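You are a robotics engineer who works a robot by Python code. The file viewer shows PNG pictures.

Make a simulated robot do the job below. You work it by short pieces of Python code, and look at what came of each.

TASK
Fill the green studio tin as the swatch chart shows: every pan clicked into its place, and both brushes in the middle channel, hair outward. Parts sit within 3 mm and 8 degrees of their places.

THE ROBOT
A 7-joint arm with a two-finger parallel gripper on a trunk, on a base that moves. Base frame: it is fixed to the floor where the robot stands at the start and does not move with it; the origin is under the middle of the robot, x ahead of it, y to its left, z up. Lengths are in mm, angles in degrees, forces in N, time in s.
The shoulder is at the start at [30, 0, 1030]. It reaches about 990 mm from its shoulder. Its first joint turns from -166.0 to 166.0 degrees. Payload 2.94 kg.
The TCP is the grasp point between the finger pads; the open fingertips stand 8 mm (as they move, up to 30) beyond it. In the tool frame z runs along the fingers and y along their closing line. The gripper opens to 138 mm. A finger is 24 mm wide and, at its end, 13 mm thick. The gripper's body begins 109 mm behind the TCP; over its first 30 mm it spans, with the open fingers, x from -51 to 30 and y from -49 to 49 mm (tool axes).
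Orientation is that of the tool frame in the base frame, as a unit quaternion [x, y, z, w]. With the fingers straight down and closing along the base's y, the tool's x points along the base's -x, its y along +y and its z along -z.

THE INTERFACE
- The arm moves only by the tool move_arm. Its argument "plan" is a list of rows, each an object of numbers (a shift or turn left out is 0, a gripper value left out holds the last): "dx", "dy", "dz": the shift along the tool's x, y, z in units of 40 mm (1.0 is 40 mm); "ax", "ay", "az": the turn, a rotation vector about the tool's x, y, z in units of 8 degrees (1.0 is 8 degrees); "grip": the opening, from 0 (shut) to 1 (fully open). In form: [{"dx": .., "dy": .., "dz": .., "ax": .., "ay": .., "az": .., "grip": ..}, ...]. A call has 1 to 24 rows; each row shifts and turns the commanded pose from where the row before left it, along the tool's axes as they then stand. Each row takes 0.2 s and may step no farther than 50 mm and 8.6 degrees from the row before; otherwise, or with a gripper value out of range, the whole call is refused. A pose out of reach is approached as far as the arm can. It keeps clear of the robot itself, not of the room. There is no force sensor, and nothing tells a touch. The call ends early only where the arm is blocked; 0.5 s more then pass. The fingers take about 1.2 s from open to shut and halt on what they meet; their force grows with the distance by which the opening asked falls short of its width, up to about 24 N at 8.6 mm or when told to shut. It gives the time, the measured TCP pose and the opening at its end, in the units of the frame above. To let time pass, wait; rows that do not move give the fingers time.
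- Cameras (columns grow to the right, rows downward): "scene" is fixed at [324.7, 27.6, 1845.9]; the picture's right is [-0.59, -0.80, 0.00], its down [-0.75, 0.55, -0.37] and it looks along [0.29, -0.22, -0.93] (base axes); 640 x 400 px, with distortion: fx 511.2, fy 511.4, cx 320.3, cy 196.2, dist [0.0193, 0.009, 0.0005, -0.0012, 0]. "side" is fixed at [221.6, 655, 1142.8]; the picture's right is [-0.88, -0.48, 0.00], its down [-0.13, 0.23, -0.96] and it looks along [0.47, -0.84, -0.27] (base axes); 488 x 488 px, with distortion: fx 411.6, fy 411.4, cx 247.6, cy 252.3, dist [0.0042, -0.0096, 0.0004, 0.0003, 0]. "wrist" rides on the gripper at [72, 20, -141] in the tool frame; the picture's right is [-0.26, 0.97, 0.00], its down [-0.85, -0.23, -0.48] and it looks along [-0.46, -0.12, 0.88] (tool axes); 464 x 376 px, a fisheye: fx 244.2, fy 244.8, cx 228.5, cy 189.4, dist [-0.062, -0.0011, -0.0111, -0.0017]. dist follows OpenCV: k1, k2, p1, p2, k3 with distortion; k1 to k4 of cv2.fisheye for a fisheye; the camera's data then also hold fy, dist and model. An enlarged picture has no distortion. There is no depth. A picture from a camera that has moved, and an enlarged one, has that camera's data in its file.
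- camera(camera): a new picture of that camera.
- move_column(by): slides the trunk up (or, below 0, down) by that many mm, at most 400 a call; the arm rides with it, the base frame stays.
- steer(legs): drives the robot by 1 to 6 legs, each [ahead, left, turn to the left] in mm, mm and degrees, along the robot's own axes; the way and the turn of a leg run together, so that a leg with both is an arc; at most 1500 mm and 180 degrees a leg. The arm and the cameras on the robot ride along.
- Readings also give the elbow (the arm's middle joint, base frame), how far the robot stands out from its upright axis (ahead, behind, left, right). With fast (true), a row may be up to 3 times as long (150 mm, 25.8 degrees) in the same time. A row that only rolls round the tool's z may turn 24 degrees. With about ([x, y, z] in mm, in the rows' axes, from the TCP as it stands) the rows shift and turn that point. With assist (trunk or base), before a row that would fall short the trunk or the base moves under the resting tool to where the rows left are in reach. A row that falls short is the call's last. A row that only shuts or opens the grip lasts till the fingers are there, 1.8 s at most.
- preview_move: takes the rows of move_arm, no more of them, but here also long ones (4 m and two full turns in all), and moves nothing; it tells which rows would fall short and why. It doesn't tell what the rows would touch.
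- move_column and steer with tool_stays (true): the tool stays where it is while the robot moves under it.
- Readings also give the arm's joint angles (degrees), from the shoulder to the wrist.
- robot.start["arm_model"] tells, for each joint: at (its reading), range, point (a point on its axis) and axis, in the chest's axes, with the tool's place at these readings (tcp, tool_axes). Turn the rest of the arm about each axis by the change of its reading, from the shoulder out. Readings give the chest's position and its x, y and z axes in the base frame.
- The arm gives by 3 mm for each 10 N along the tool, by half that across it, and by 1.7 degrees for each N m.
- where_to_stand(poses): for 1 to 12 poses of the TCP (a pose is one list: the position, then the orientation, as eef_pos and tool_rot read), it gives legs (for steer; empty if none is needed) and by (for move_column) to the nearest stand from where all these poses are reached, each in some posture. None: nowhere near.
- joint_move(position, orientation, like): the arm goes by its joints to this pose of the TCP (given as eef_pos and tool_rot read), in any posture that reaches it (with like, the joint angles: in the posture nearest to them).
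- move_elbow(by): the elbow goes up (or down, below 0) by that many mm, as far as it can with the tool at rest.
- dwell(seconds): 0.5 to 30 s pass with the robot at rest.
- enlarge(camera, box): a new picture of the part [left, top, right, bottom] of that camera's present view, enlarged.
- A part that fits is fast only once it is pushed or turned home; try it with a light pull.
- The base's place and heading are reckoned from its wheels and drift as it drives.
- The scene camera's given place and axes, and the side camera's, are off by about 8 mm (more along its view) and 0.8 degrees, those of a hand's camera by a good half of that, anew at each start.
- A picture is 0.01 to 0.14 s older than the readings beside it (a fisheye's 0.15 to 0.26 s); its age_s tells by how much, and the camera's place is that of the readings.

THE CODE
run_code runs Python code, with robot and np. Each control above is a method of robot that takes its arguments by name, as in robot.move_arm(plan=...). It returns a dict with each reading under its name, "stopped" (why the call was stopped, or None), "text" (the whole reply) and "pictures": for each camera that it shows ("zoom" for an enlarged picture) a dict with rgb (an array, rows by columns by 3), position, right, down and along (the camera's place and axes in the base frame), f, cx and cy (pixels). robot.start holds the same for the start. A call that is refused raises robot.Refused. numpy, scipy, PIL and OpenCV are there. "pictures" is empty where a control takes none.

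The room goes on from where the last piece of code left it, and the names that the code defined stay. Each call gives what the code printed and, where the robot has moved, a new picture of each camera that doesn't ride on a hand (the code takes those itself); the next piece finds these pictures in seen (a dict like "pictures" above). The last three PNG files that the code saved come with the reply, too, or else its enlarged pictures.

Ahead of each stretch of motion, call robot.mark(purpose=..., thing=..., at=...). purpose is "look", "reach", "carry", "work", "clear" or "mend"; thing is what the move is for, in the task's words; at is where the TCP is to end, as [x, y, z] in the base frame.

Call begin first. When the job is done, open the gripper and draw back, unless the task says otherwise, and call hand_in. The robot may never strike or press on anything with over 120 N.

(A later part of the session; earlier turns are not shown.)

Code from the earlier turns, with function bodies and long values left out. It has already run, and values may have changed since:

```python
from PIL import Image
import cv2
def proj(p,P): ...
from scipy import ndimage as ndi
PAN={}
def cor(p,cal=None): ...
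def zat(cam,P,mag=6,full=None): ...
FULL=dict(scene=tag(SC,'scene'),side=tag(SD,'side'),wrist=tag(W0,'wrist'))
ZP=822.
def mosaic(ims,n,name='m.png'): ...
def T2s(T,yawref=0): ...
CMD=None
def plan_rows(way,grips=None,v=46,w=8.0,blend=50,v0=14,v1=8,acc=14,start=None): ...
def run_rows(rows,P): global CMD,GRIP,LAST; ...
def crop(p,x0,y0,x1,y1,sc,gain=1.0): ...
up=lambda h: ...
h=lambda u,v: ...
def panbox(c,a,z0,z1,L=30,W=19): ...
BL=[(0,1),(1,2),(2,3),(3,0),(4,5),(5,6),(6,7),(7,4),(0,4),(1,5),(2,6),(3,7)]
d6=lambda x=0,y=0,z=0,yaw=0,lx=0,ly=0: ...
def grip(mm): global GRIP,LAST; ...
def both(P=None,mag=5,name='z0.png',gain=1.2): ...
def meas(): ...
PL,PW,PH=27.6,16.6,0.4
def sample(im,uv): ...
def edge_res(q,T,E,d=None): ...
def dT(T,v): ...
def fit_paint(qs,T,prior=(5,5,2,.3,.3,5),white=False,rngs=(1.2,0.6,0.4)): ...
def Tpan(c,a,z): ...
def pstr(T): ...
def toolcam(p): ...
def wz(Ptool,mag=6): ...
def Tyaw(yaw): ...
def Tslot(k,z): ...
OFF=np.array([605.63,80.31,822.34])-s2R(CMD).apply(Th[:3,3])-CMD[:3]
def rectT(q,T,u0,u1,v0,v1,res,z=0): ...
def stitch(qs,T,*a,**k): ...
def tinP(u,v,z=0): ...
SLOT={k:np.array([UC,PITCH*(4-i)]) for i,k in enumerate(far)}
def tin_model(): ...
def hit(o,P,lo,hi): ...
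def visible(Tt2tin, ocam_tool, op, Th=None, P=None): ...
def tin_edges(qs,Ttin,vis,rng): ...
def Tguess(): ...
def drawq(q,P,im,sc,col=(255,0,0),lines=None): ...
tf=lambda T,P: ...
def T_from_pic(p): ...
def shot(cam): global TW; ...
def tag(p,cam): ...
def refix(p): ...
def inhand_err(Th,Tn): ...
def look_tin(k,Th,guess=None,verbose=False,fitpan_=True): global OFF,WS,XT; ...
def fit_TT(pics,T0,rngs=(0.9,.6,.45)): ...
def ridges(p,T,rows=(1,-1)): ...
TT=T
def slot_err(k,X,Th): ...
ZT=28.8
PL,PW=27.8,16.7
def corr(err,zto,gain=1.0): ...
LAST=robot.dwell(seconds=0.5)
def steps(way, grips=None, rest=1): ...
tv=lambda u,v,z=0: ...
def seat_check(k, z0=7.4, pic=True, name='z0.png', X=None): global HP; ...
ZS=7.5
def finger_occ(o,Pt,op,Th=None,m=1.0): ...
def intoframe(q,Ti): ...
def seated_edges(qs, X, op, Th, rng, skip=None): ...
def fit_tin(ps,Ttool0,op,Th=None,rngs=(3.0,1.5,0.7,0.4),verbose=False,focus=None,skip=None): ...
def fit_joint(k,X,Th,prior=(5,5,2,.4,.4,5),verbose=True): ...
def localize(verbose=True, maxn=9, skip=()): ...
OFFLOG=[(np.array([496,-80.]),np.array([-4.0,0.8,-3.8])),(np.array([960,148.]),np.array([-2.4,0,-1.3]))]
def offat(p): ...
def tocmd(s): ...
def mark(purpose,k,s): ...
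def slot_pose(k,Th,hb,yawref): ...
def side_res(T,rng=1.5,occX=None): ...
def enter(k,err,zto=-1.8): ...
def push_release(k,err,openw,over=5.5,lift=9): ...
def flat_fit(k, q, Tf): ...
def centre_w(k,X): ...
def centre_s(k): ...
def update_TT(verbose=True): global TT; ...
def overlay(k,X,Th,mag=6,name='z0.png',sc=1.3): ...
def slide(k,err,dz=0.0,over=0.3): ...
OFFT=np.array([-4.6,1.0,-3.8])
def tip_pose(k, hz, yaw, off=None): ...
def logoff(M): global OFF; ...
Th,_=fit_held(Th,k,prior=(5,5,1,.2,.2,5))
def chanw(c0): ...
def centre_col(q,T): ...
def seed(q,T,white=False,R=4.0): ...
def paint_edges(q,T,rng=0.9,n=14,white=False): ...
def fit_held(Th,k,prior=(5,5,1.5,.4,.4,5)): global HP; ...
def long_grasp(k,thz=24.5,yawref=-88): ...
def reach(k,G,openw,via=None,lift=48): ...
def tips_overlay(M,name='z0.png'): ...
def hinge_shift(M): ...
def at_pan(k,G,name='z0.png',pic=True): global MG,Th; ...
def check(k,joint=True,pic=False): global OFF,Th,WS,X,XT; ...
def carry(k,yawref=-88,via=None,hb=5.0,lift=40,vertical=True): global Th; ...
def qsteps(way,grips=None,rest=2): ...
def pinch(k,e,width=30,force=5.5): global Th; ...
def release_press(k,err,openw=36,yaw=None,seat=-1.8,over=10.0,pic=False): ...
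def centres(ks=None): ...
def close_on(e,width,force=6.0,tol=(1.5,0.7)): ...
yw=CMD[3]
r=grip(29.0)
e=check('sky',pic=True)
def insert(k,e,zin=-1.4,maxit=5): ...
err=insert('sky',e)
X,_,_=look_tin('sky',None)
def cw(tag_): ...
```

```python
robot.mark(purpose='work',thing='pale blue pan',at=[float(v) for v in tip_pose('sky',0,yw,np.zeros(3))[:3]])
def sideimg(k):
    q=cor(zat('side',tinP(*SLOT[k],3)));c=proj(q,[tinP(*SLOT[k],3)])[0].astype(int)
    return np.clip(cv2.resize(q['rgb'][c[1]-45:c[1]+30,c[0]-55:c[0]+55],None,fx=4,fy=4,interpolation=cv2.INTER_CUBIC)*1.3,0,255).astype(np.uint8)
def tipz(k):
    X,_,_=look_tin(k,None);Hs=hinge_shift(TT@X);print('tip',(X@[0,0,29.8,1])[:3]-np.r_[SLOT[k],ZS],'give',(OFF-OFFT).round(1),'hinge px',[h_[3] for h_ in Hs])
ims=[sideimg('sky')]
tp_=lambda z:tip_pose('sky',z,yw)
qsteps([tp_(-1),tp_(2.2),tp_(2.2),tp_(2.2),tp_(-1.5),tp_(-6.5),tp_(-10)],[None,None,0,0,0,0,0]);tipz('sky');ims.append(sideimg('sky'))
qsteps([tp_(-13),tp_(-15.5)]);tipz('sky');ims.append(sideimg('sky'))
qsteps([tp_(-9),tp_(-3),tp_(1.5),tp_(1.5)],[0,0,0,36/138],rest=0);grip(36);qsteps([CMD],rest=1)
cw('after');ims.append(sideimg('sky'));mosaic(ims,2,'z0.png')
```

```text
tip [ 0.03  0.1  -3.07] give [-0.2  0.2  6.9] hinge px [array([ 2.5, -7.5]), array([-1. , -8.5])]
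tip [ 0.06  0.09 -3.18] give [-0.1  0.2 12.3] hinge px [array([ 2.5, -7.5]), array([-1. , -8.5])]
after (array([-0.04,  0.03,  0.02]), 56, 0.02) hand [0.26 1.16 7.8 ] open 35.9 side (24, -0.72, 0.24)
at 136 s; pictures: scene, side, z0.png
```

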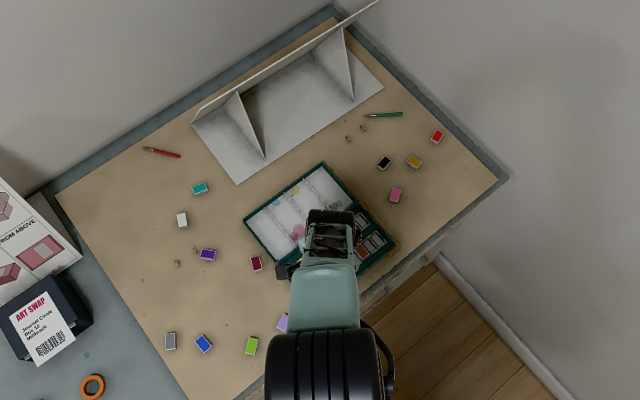

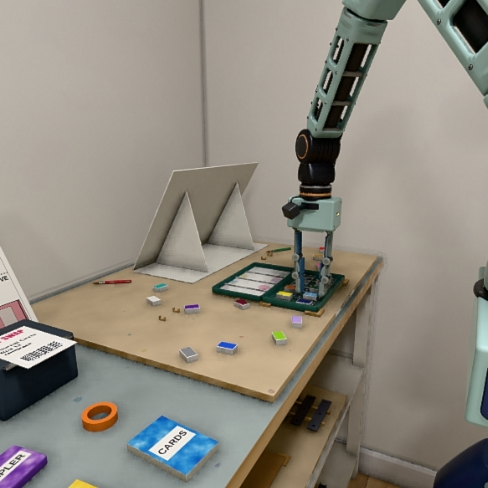

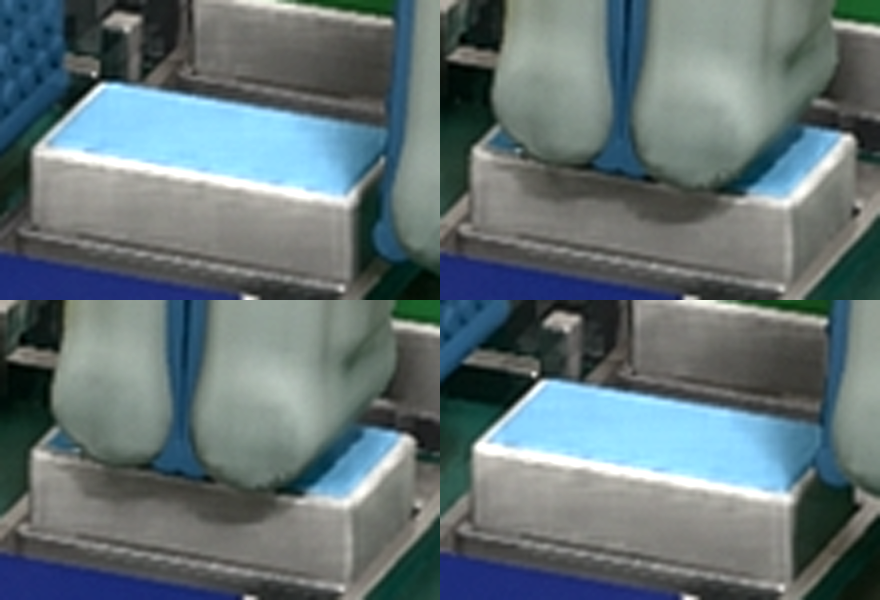

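```python
def st(tag_):
    X,_,_=look_tin('sky',None);Hs=hinge_shift(TT@X);r=centre_w('sky',X)
    q=cor(zat('side',tinP(*SLOT['sky'],3)));hz=np.mean([ (os_+dd*(((c-os_)[:2]@dd[:2])/(dd[:2]@dd[:2])))[2] for c,dd,os_,_,_ in Hs])
    sr=side_res(Tslot('sky',ZS),rng=4,occX=X).get('+v')
    print(tag_,'cmdz',CMD[2].round(2),'tin z',(X@[0,0,25,1])[2].round(2),'hinge z',hz.round(2),'pan w',r[0],'side',sr,'open',LAST['opening'])
qsteps([tp_(-2),tp_(-5.2)],rest=2);st('open')
grip(29.3);qsteps([CMD],rest=1);st('pinched')
for j in range(3):
    qsteps([CMD+up(0.6)],rest=2);st('lift%d'%j)
```

```text
open cmdz 856.73 tin z 7.8 hinge z 861.91 pan w [ 0.02 -0.08  0.  ] side (24, -0.72, 0.21) open 35.9
pinched cmdz 856.73 tin z 7.99 hinge z 862.26 pan w [-0.04 -0.01 -0.05] side (24, -0.57, 0.31) open 29.8
lift0 cmdz 857.33 tin z 8.98 hinge z 863.36 pan w [ 0.1  -0.48 -0.09] side (24, -3.22, 0.27) open 29.8
lift1 cmdz 857.93 tin z 9.02 hinge z 863.4 pan w [-0.46 -0.9  -0.05] side (23, -3.55, 0.25) open 29.8
Traceback (most recent call last):
  File "code85", line 5, in st
    sr=side_res(Tslot('sky',ZS),rng=4,occX=X).get('+v')
       ~~~~~~~~^^^^^^^^^^^^^^^^^^^^^^^^^^^^^^
  File "code60", line 6, in side_res
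    r=edge_res(q,T,E);N=np.array([T[:3,:3]@e[1] for e in E])@TT[:3,:3]
  File "code32", line 35, in edge_res
    d=ray(q,[e[3] for e in E]) if d is None else d
      ~~~^^^^^^^^^^^^^^^^^^^^^
  File "code3", line 13, in ray
    n=cv2.undistortPoints(uv,K,None)
cv2.error: OpenCV(4.12.0) /io/opencv/modules/calib3d/src/undistort.dispatch.cpp:347: error: (-215:Assertion failed) CV_IS_MAT(_src) && CV_IS_MAT(_dst) && (_src->rows == 1 || _src->cols == 1) && (_dst->rows == 1 || _dst->cols == 1) && _src->cols + _src->rows - 1 == _dst->rows + _dst->cols - 1 && (CV_MAT_TYPE(_src->type) == CV_32FC2 || CV_MAT_TYPE(_src->type) == CV_64FC2) && (CV_MAT_TYPE(_dst->type) == CV_32FC2 || CV_MAT_TYPE(_dst->type) == CV_64FC2) in function 'cvUndistortPointsInternal'
at 141 s; pictures: scene, side, 1268_zoom.png, 1269_zoom.png, 1270_zoom.png
```

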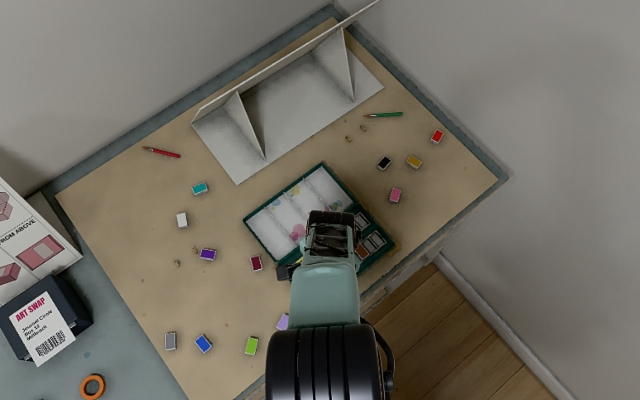

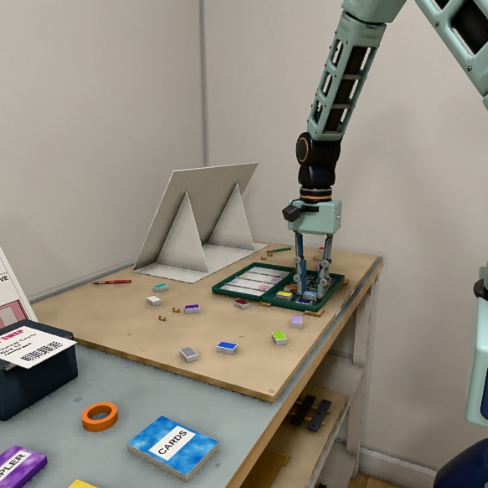

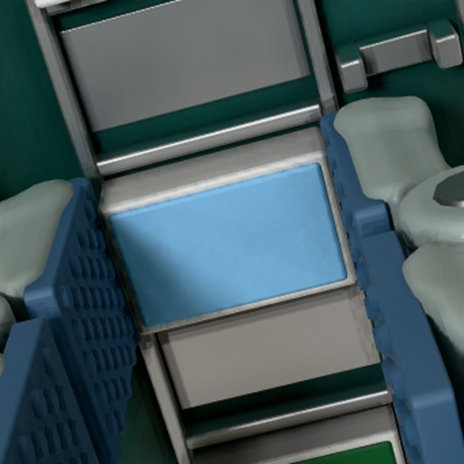

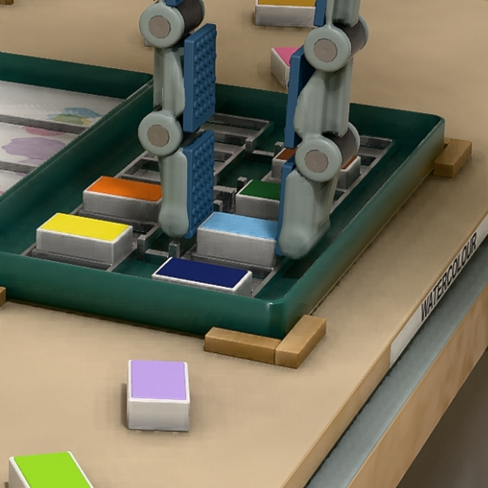

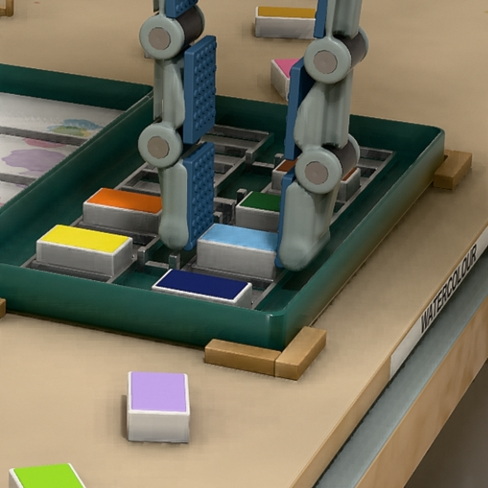

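```python
release_press('sky',np.r_[0,0,-1.5])
k='white';G=long_grasp(k,thz=23.8);Gc=tocmd(G);mark('reach',k,G)
def reach(k,G,openw=41,via=None,lift=48,look=True):
    Gc=tocmd(G);mark('reach',k,G)
    a=CMD+up(lift);b=Gc+up(42)
    mid=via if via is not None else (a+b)/2+up(min(20,np.linalg.norm((a-b)[:2])/12))
    rows,P=plan_rows([a,mid,b,Gc],[None,openw/138,None,None],blend=[30,150,32],v1=3,acc=9)
    rows.append(dict(grip=openw/138));P=np.vstack([P,P[-1]])
    pv=robot.preview_move(plan=rows[:24])['text']
    if 'every row' not in pv:print(pv);raise RuntimeError('reach')
    r=run_rows(rows,P);print('t',r['clock'],'q',r['joint angles'],'open',r['opening'])
    if look:return at_pan(k,G)
OFFLOG[1]=(np.array([800,120.]),np.array([-4.8,0.7,-4.0]))
reach(k,G,look=False)
update_TT();centres()
M=localize(skip=(k,));T0=np.linalg.inv(M)@Tpan(PAN[k]['c'],PAN[k]['a'],ZP)
HP=wz(T0[:3,3]);q=toolcam(HP);im,_=rectT(q,T0,-20,20,-15,15,0.06)
B=zat('side',[*PAN[k]['c'],ZP]);mosaic([np.rot90(im).copy(),crop(B,160,170,330,320,3,1.0)],2,'z0.png')
```

```text
pressed sky tip [-0.21  1.01 -3.05] give [-0.4  1.1  6.9] open 0.2
t 146.7 q [-0.1, 62.3, -12.5, 57.2, 12.5, 61.6, 99.4] open 40.8
tin moved [ 0.49 -0.27] -0.06 n 702 259
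  centres: navy [ 0.01  0.15 -0.05]; brown [ 0.03  0.04 -0.14]; green [0.02 0.08 0.3 ]; orange [0.03 0.06 0.23]; yellow [ 0.12  0.06 -0.25]; sky [0.05 0.06 0.06]
loc n 1 rms 0.04 v [-1.39 -0.98  1.68  0.15  0.   -0.18] true-cmd [-3.34  2.57 -1.21 -0.08 -0.13 -0.02]
at 147 s; pictures: scene, side, z0.png
```

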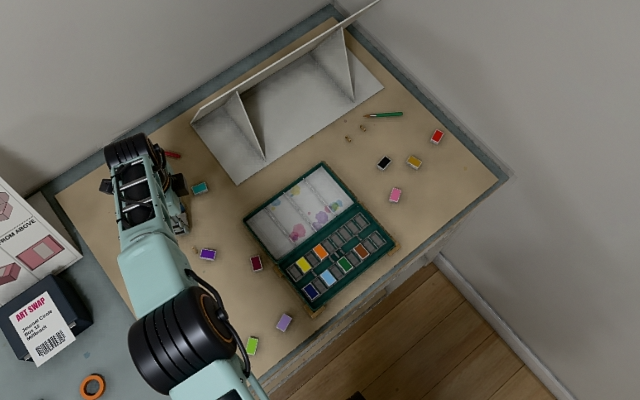

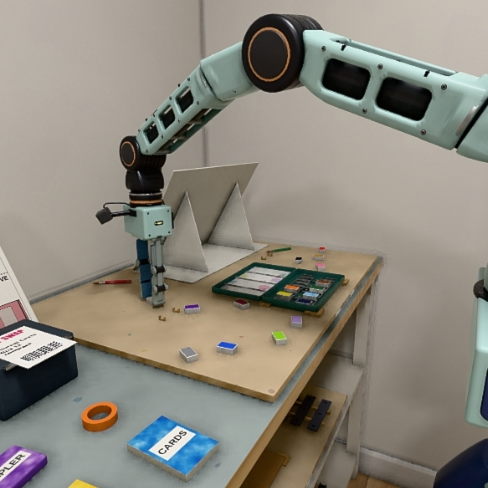

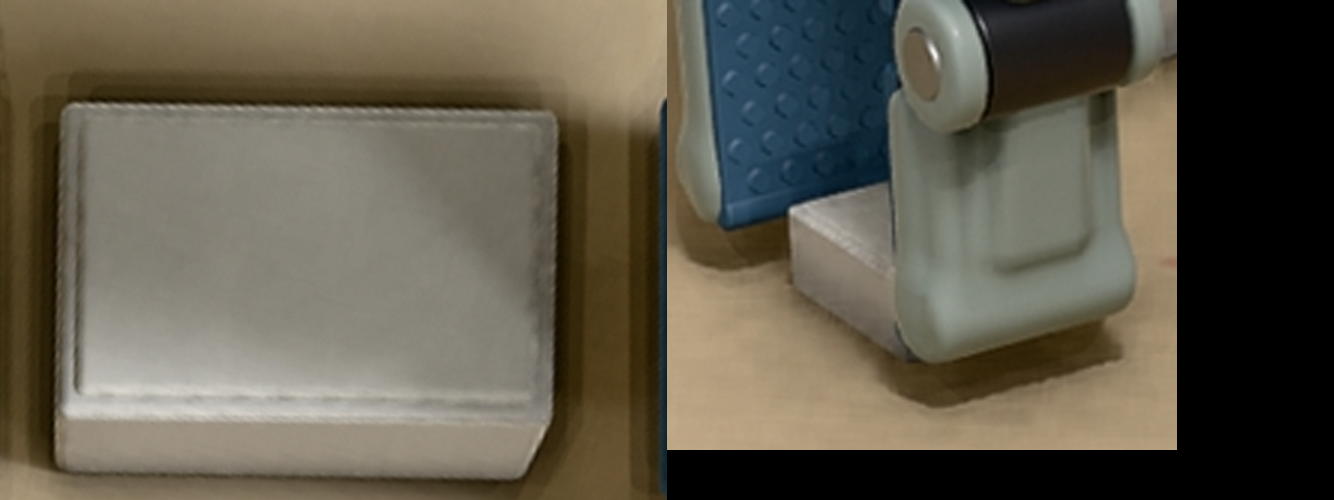

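```python
k='white'
print(PL,PW,PH,ZT,CMD,G,LAST['opening'],OFFLOG)
M=localize(skip=(k,),verbose=True);P0=Tpan(PAN[k]['c'],PAN[k]['a'],ZP)
T=np.linalg.inv(M)@P0;print(T.round(3))
p=wz(T[:3,3]);im=cv2.resize(p['rgb'],None,fx=2,fy=2,interpolation=cv2.INTER_CUBIC);Image.fromarray(im).save('a.png')
im=im.copy();drawq(toolcam(p),tf(T,panbox([0,0],0,-10.4,-.4)),im,2,(255,0,0),BL);Image.fromarray(im).save('b.png')
Image.fromarray(FULL['wrist']['rgb']).save('c.png')
```

```text
27.8 16.7 0.4 28.8 [ 786.47   48.83  851.45 -110.92    0.      0.  ] [ 781.68   49.53  847.46 -110.92    0.      0.  ] 40.8 [(array([ 500., -150.]), array([-4.6,  1. , -3.8])), (array([800., 120.]), array([-4.8,  0.7, -4. ]))]
loc n 1 rms 0.04 v [-1.39 -0.98  1.68  0.15  0.   -0.18] true-cmd [-3.34  2.57 -1.21 -0.08 -0.13 -0.02]
[[ 0.    1.   -0.   -2.24]
 [ 1.   -0.   -0.   -0.44]
 [-0.   -0.   -1.   26.6 ]
 [ 0.    0.    0.    1.  ]]
at 147 s; pictures: a.png, b.png, c.png
```

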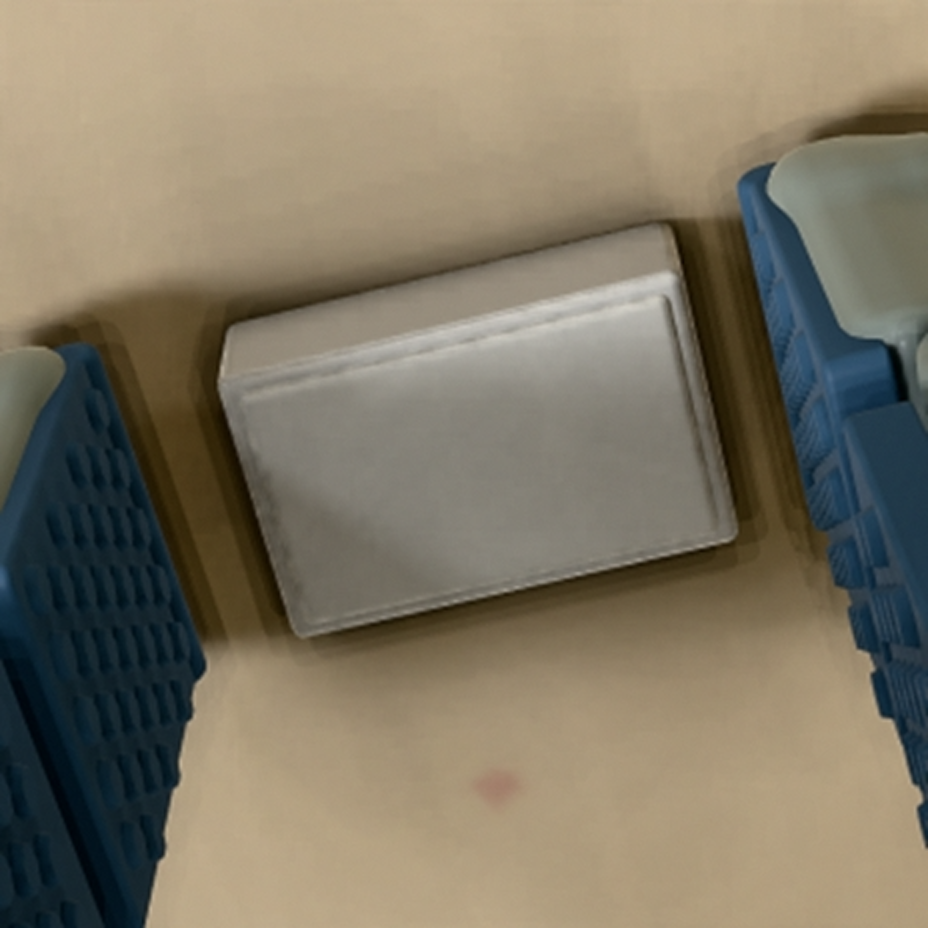

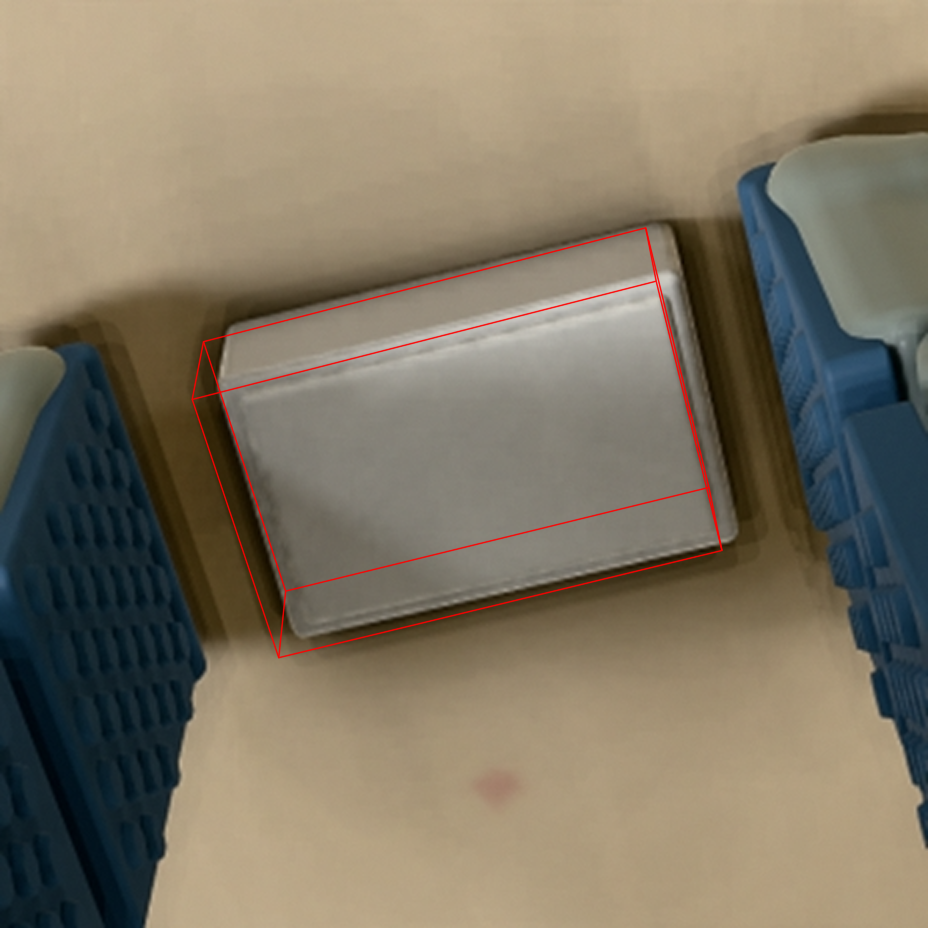

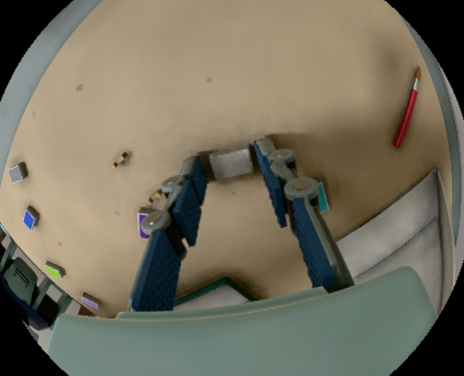

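```python
FR=0.5
def sil_edges(q,T,rng=0.9,n=14,white=True,pol=1):
    if 'blur' not in q:q['blur']=cv2.GaussianBlur(q['rgb'].astype(np.float32),(0,0),0.8)
    im=q['blur'];H,W=im.shape[:2];ol=tf(np.linalg.inv(T),[q['position']])[0];out=[];s=np.arange(-rng-.3,rng+.3,0.04)
    for nx,ny in((1,0),(-1,0),(0,1),(0,-1)):
        nn=np.array([nx,ny,0.]);tt=np.array([-ny,nx,0.]);hn=15 if nx else 9.5;ht=(9.5 if nx else 15)-2
        lat=(ol-nn*hn)@nn;th=np.arctan2(abs(lat),ol[2]);hn-=FR*(np.cos(th)+np.sin(th)-1)/np.cos(th)
        z=-10.4 if lat>0 else -0.4
        P0=nn*hn+np.linspace(-ht,ht,n)[:,None]*tt+[0,0,z]
        uv=proj(q,tf(T,(P0[:,None]+s[None,:,None]*nn).reshape(-1,3))).reshape(n,len(s),2)
        pr=sample(im,uv)@np.array([.5,.3,.2]);gm=-ndi.gaussian_filter1d(pr,2.0,axis=1,order=1)
        if pol==0:gm=np.abs(gm)
        gm[:,:6]=0;gm[:,-6:]=0
        for j in range(n):
            if uv[j].min()<2 or uv[j,:,0].max()>W-3 or uv[j,:,1].max()>H-3:continue
            i=int(np.argmax(gm[j]))
            if gm[j,i]<0.5 or i<=6 or i>=len(s)-7:continue
            lo=max(i-8,0);ww=np.clip(gm[j,lo:i+9]-0.5*gm[j,i],0,None);si=(ww*s[lo:i+9]).sum()/ww.sum()
            out.append((P0[j],nn,tt,proj(q,tf(T,[P0[j]+si*nn]))[0]))
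    return out
_pe=lambda q,T,rng,n,w:sil_edges(q,T,rng,n)
HP=p;q=toolcam(p)
Tw,i=fit_paint([q],T,prior=(5,5,3,.05,.05,5),white=True,rngs=(2.2,1.2,.6,.4));print(Tw.round(3),i['n'],i['med'])
for nn in((1,0),(-1,0),(0,1),(0,-1)):print(nn,np.array([r for r,e in zip(i['rs'][0],i['E'][0]) if tuple(e[1][:2])==nn]).round(2))
im=cv2.resize(p['rgb'],None,fx=2,fy=2,interpolation=cv2.INTER_CUBIC);drawq(q,tf(Tw,panbox([0,0],0,-10.4,-.4)),im,2,(255,0,0),BL);drawq(q,tf(Tw,panbox([0,0],0,0,0,PL,PW)),im,2,(0,255,0),BL[:4]);Image.fromarray(im).save('b.png')
print(hinge_shift(M))
```

```text
[[-0.02  1.   -0.   -1.73]
 [ 1.    0.02 -0.    1.09]
 [-0.   -0.   -1.   26.57]
 [ 0.    0.    0.    1.  ]] [56] [0.02]
(1, 0) [ 0.02 -0.01  0.02  0.02  0.01  0.04  0.04  0.01  0.04  0.03  0.02  0.03 -0.01 -0.  ]
(-1, 0) [0.   0.02 0.02 0.01 0.01 0.02 0.01 0.02 0.03 0.   0.02 0.03 0.02 0.03]
(0, 1) [-0.04 -0.02 -0.05 -0.   -0.05 -0.06 -0.05 -0.03 -0.06 -0.   -0.01 -0.01  0.    0.01]
(0, -1) [-0.01 -0.01 -0.02  0.01 -0.02 -0.01 -0.02 -0.04 -0.02 -0.05 -0.02 -0.06 -0.03 -0.07]
[(array([819.82,  52.33, 858.87]), array([ 0.67, -0.67, -0.32]), array([ 215.92,  660.52, 1147.03]), array([4., 4.]), np.float32(17.945858)), (array([756.52,  76.63, 859.  ]), array([ 0.64, -0.69, -0.34]), array([ 215.92,  660.52, 1147.03]), array([4., 6.]), np.float32(20.769575))]
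at 147 s; pictures: b.png
```

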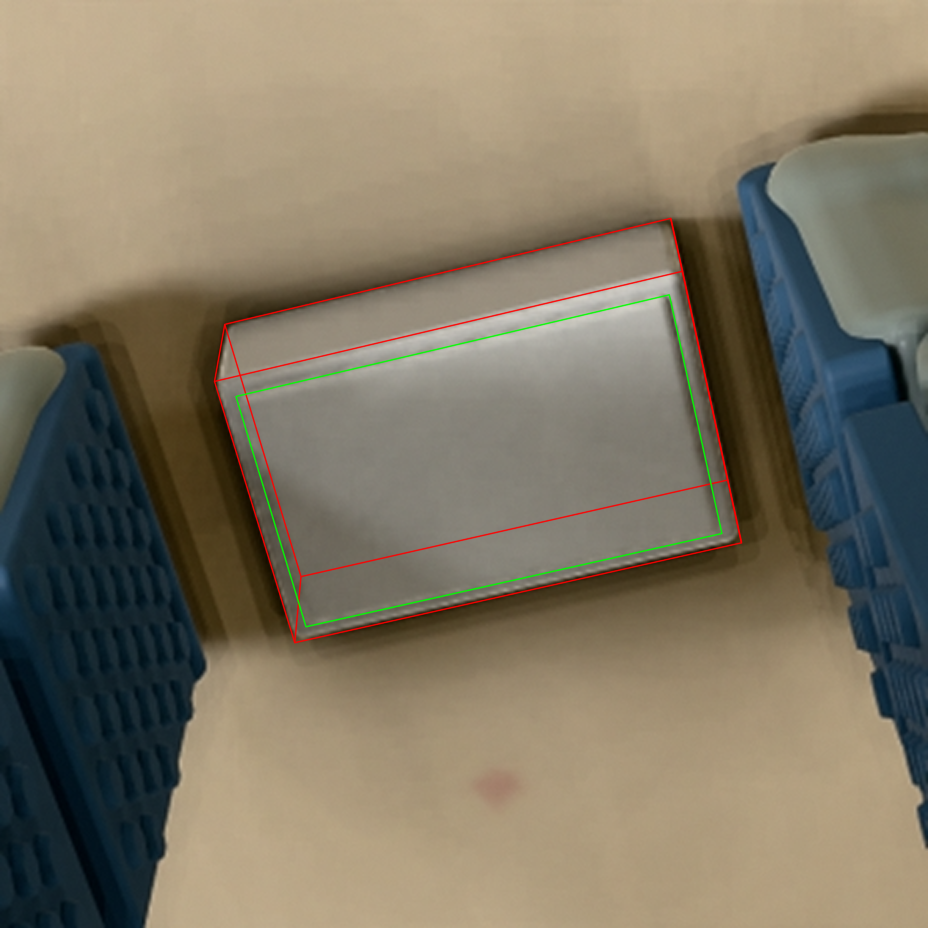

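```python
_seed0=seed if '_seed0' not in globals() else _seed0
def seed(q,T,white=False,R=4.0):
    if not white:return _seed0(q,T,False,R)
    T,i=fit_paint([q],T,prior=(5,5,.01,.01,.01,5),white=True,rngs=(WR,1.0,.6));return T,None
WR=2.2
e=at_pan(k,G)
```

```text
white v [-1.59  0.09  0.01] hinge [] size z 26.6 [56] [0.02] | hand err [-0.14  1.95  2.8   1.05 -0.13 -0.02] in hand [-1.74  1.09 26.6 ]
at 147 s; pictures: z0.png
```

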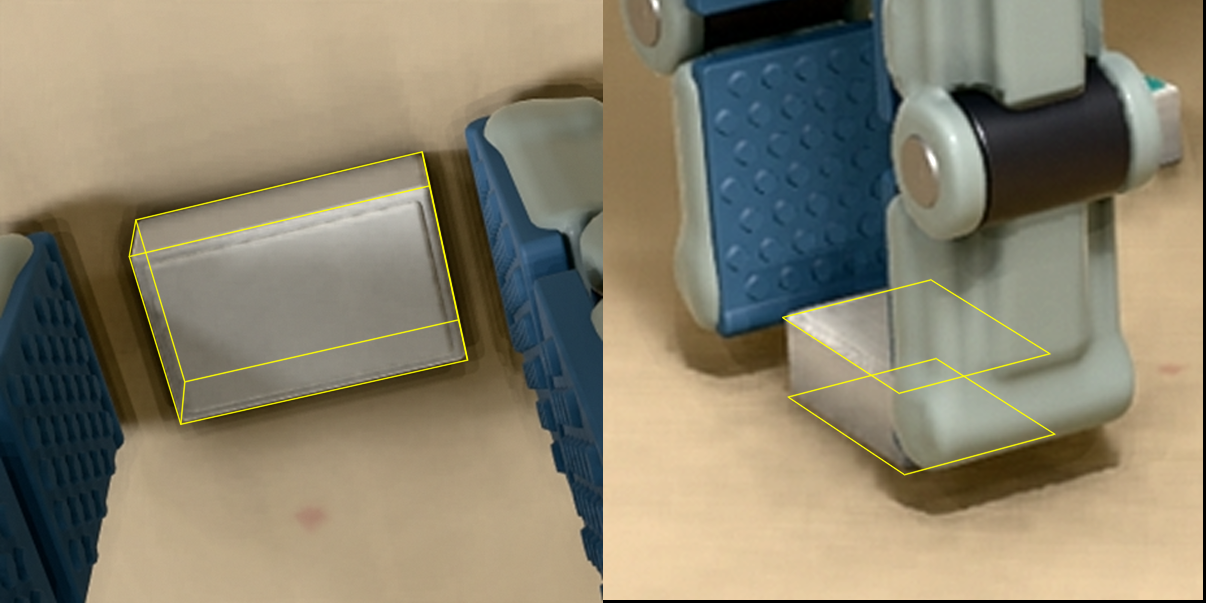

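```python
print(hinge_shift(MG))
B=tips_overlay(MG)
M2=MG.copy();d=MG[:3,:3]@(Th[:3,3]-toolcam(HP)['position']);d/=-d[2];M2[:3,3]+=d*2.5
print([h[3] for h in hinge_shift(M2)]);B=tips_overlay(M2,'z1.png')
```

```text
[(array([818.23,  52.41, 858.88]), array([ 0.67, -0.67, -0.32]), array([ 215.92,  660.52, 1147.03]), array([0.5, 4. ]), np.float32(16.164358)), (array([754.94,  76.71, 859.01]), array([ 0.64, -0.69, -0.34]), array([ 215.92,  660.52, 1147.03]), array([-2.5,  1. ]), np.float32(21.172382))]
[array([-2.5, -2.5]), array([-6., -5.])]
at 147 s; pictures: z0.png, z1.png
```

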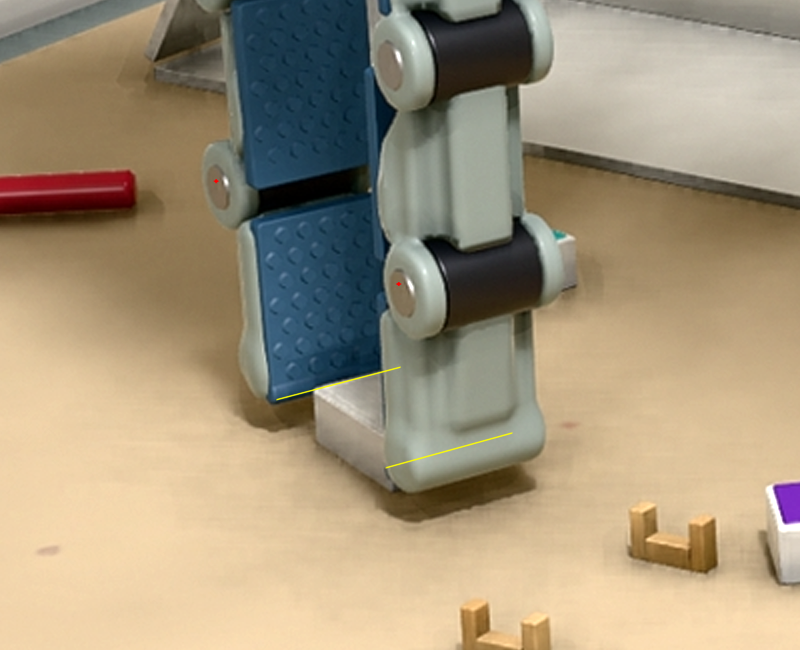

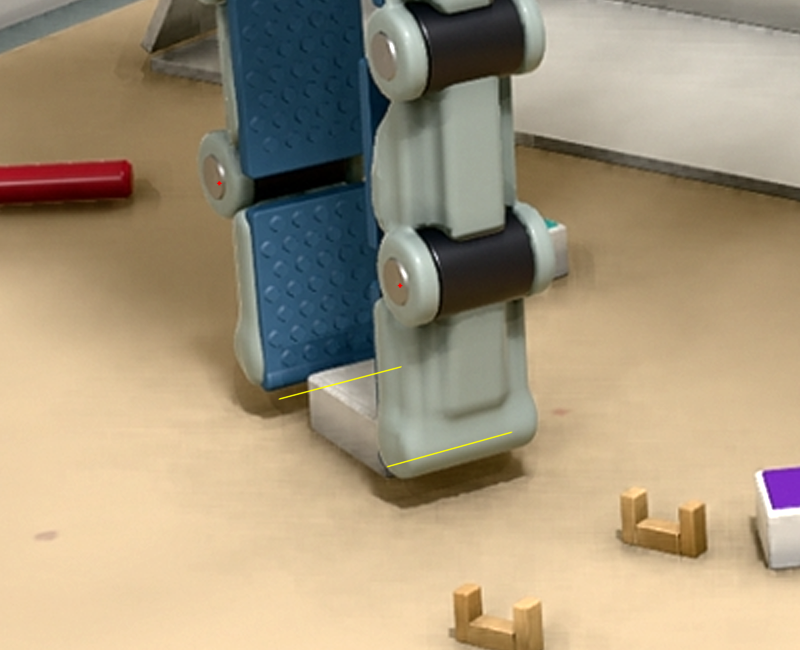

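```python
o=toolcam(HP)['position'];dd=Th[:3,3]-o;Th[:3,3]=o+dd*(25.3-o[2])/dd[2]
M2=MG.copy();M2[:3,3]+=d*1.3;e=T2s(M2,CMD[3])-G;e[3]=1.05;print(e,Th[:3,3])
update_TT();centres()
WR=1.6
pinch(k,e)
p=HP;q=toolcam(p);im=cv2.resize(p['rgb'],None,fx=2,fy=2,interpolation=cv2.INTER_CUBIC);drawq(q,tf(Th,panbox([0,0],0,-10.4,-.4)),im,2,(255,0,0),BL);drawq(q,tf(Th,panbox([0,0],0,0,0,PL,PW)),im,2,(0,255,0),BL[:4]);Image.fromarray(im).save('b.png')
```

```text
[-0.44  1.48  1.5   1.05 -0.13 -0.02] [-1.19  1.21 25.3 ]
tin moved [0.02 0.01] -0.01 n 703 261
  centres: navy [-0.03  0.14 -0.04]; brown [ 0.02  0.03 -0.13]; green [-0.01  0.07  0.32]; orange [0.   0.06 0.23]; yellow [ 0.09  0.06 -0.27]; sky [0.02 0.05 0.07]
open 29.9
held [-0.21  0.17 23.03] [42] [0.026]
at 148 s; pictures: scene, side, b.png
```

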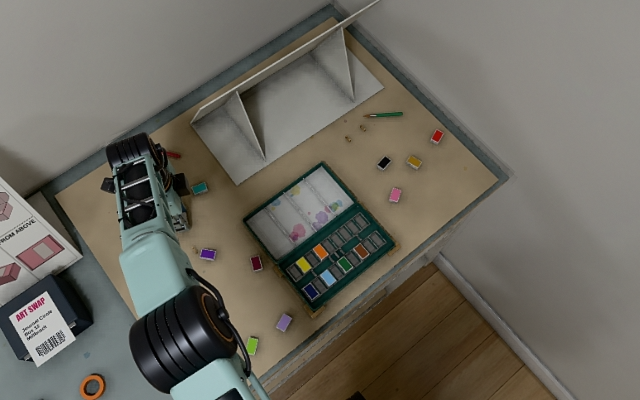

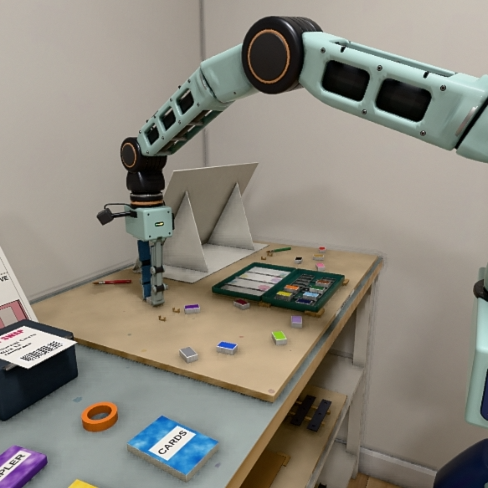

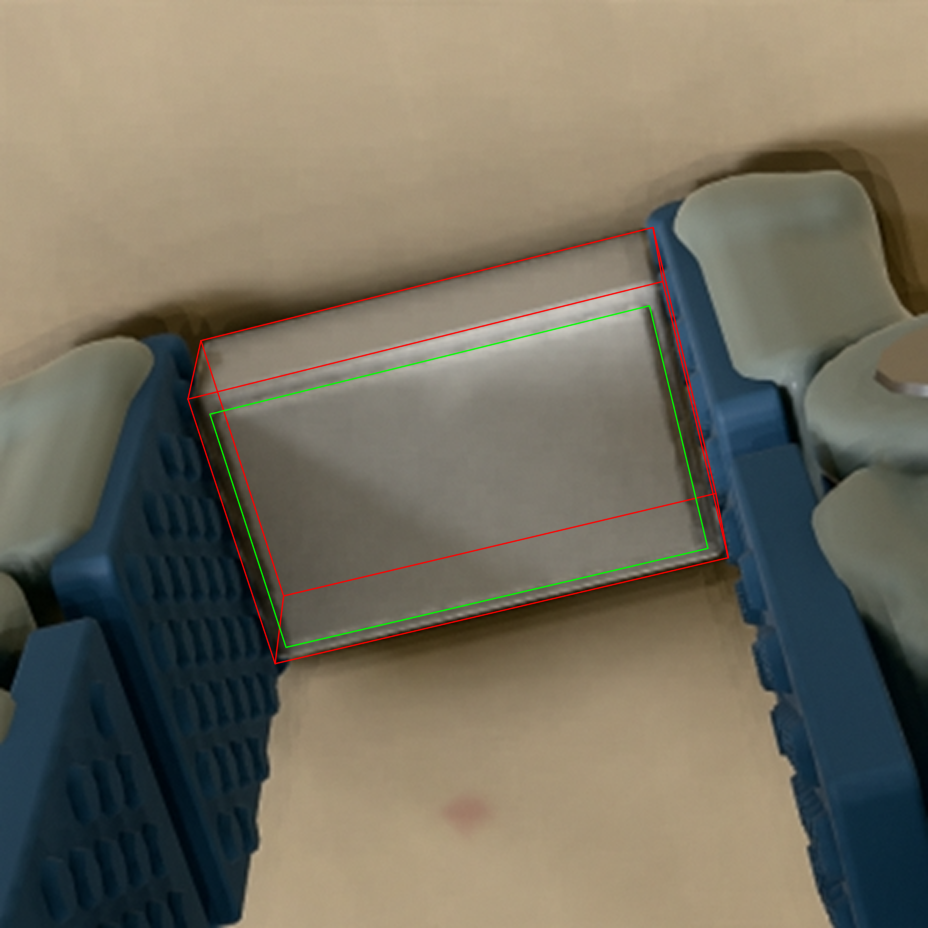

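```python
o=toolcam(HP)['position'];dd=Th[:3,3]-o;Th[:3,3]=o+dd*(23.4-o[2])/dd[2]
_check0=check if '_check0' not in globals() else _check0
def check(k,joint=True,pic=False):
    global X
    if k!='white':return _check0(k,joint,pic)
    X,_,e=look_tin(k,Th,fitpan_=False);overlay(k,X,Th);return e
err=carry(k)
```

```text
t 151.3 q [18.4, 34.2, -8.0, 110.9, 7.6, 35.3, 57.1] open 29.9
white hand [-0.37  0.13 23.4 ]  | bottom [-0.41  0.38  4.92] ang [-0.28 -0.6  -0.37] | tin n 127 61 0.027 | off [-5.03  1.37 -3.88 -0.29  0.01 -0.36]
at 151 s; pictures: scene, side, z0.png
```

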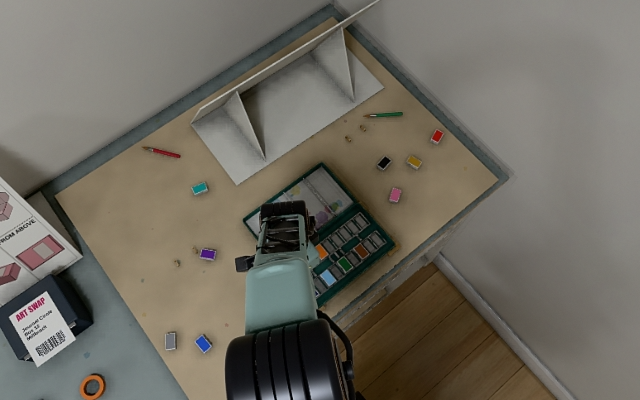

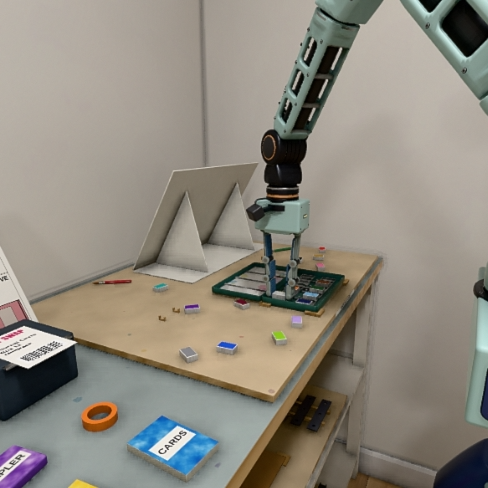

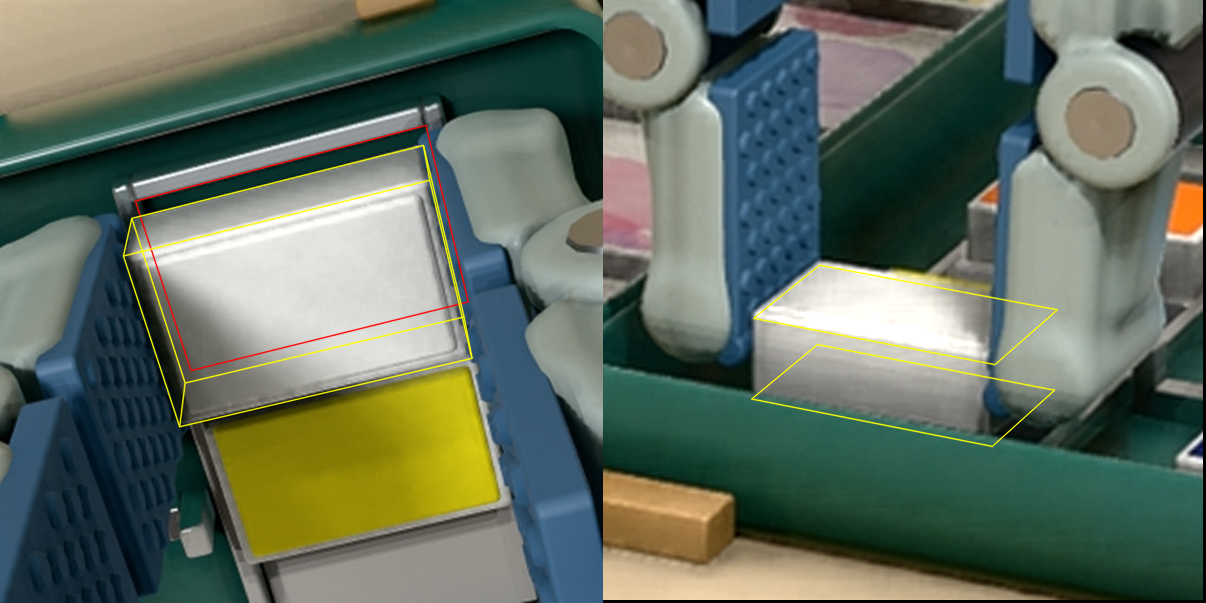

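```python
HP=wz(Th[:3,3]);q=toolcam(HP)
Tw,i=fit_paint([q],Th,prior=(5,5,1.5,.4,.4,5),white=True,rngs=(.6,.4,.35));print(Tw[:3,3],pstr(Tw)[3:],i['n'],i['med'],slot_err(k,X,Tw))
for nn in((1,0),(-1,0),(0,1),(0,-1)):print(nn,np.array([r for r,e in zip(i['rs'][0],i['E'][0]) if tuple(e[1][:2])==nn]).round(2))
B=zat('side',tf(TT@X@Th,[[0,0,0]])[0]);s2=6;im2=cv2.resize(B['rgb'],None,fx=s2,fy=s2,interpolation=cv2.INTER_CUBIC);raw=im2.copy()
drawq(cor(B),tf(TT@X@Th,panbox([0,0],0,0,0,PL,PW)),im2,s2,(255,0,0),BL[:4]);drawq(cor(B),tf(TT@X@Th,panbox([0,0],0,-.4,-.4)),im2,s2,(0,255,0),BL[:4])
c=(proj(cor(B),tf(TT@X@Th,[[0,0,0]]))[0]*s2).astype(int);sl=(slice(c[1]-230,c[1]+230),slice(c[0]-420,c[0]+420))
Image.fromarray(np.vstack([raw[sl],im2[sl]])).save('a.png')
```

```text
[-0.32  0.6  23.48] [  92.7    -6.43 -179.75] [43] [0.052] [-1.21  0.53  4.91 -2.85  6.42 -0.11]
(1, 0) [-0.08 -0.03 -0.31  0.11 -0.13 -0.4 ]
(-1, 0) [-0.03 -0.11 -0.28 -0.04  0.31 -0.34  0.02  0.29 -0.08]
(0, 1) [ 0.15  0.13  0.11  0.05  0.03  0.01  0.    0.    0.   -0.01 -0.02 -0.   -0.01 -0.02]
(0, -1) [-0.08 -0.05 -0.04  0.01  0.02  0.03  0.06  0.05  0.04  0.07  0.06  0.05  0.09 -0.07]
at 151 s; pictures: a.png
```

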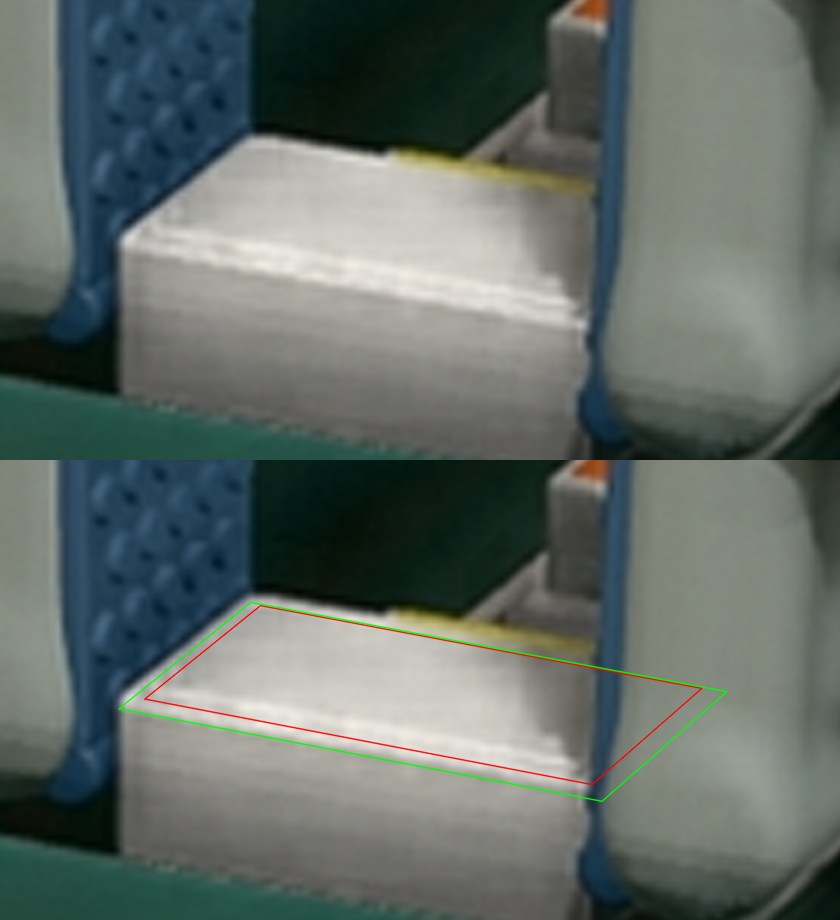

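```python
o=toolcam(HP)['position'];dd=Th[:3,3]-o;Th[:3,3]=o+dd*(22.75-o[2])/dd[2]
err=slot_err(k,X,Th);print(err)
err=insert(k,err,maxit=1)
```

```text
[-0.34  0.66  5.57 -0.28 -0.6  -0.37]
white hand [-0.1   0.2  22.75]  | bottom [-0.34  0.76  2.26] ang [-0.33 -0.63 -0.33] | tin n 111 46 0.032 | off [-5.2   1.87 -3.33 -0.33  0.04 -0.31]
t 152.2
at 152 s; pictures: scene, side, z0.png
```

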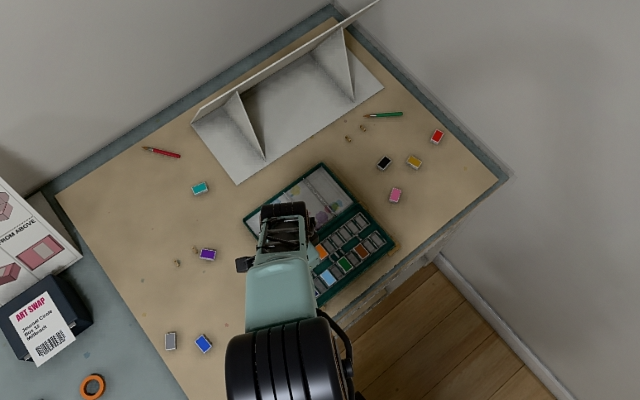

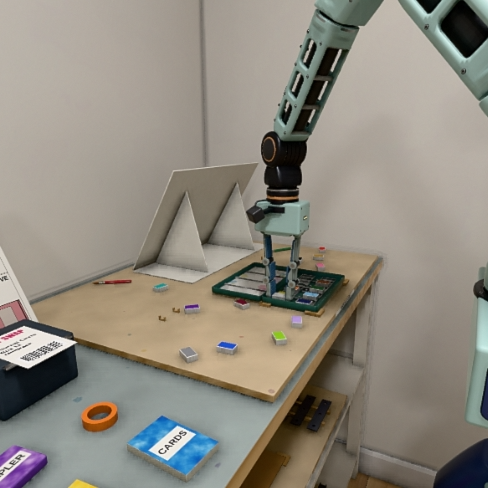

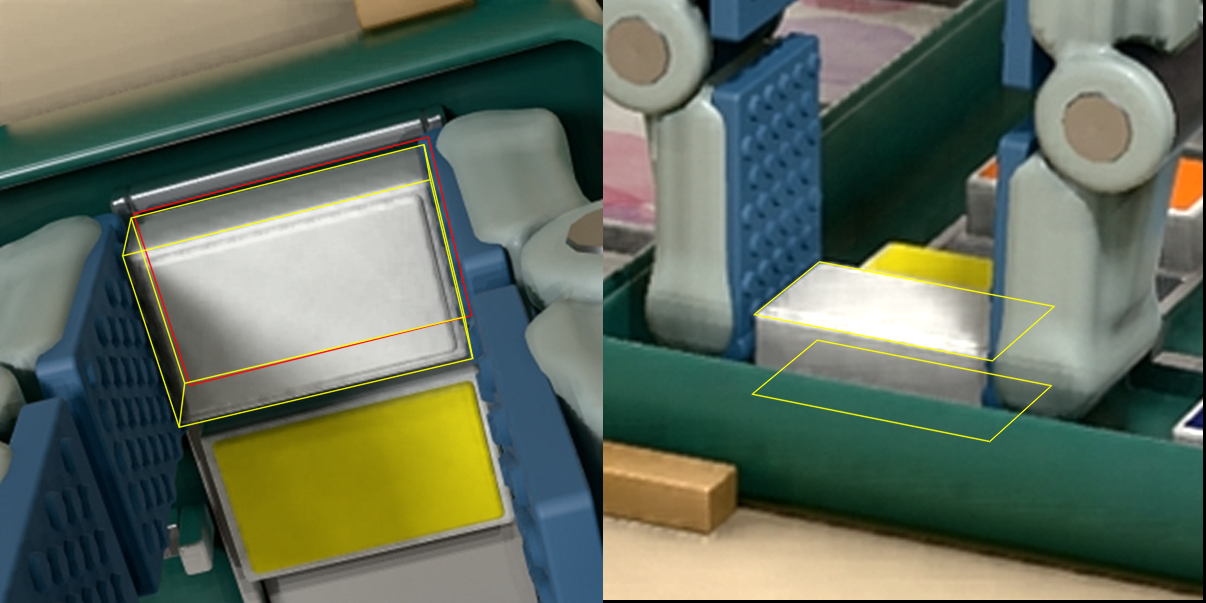

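```python
err=insert(k,err,maxit=1)
```

```text
white hand [-0.1   0.2  22.75]  | bottom [ 0.63  0.08 -0.09] ang [-0.33 -0.7  -0.34] | tin n 109 52 0.033 | off [-4.32  1.5  -2.02 -0.34  0.11 -0.32]
t 153.3
at 153 s; pictures: scene, side, z0.png
```

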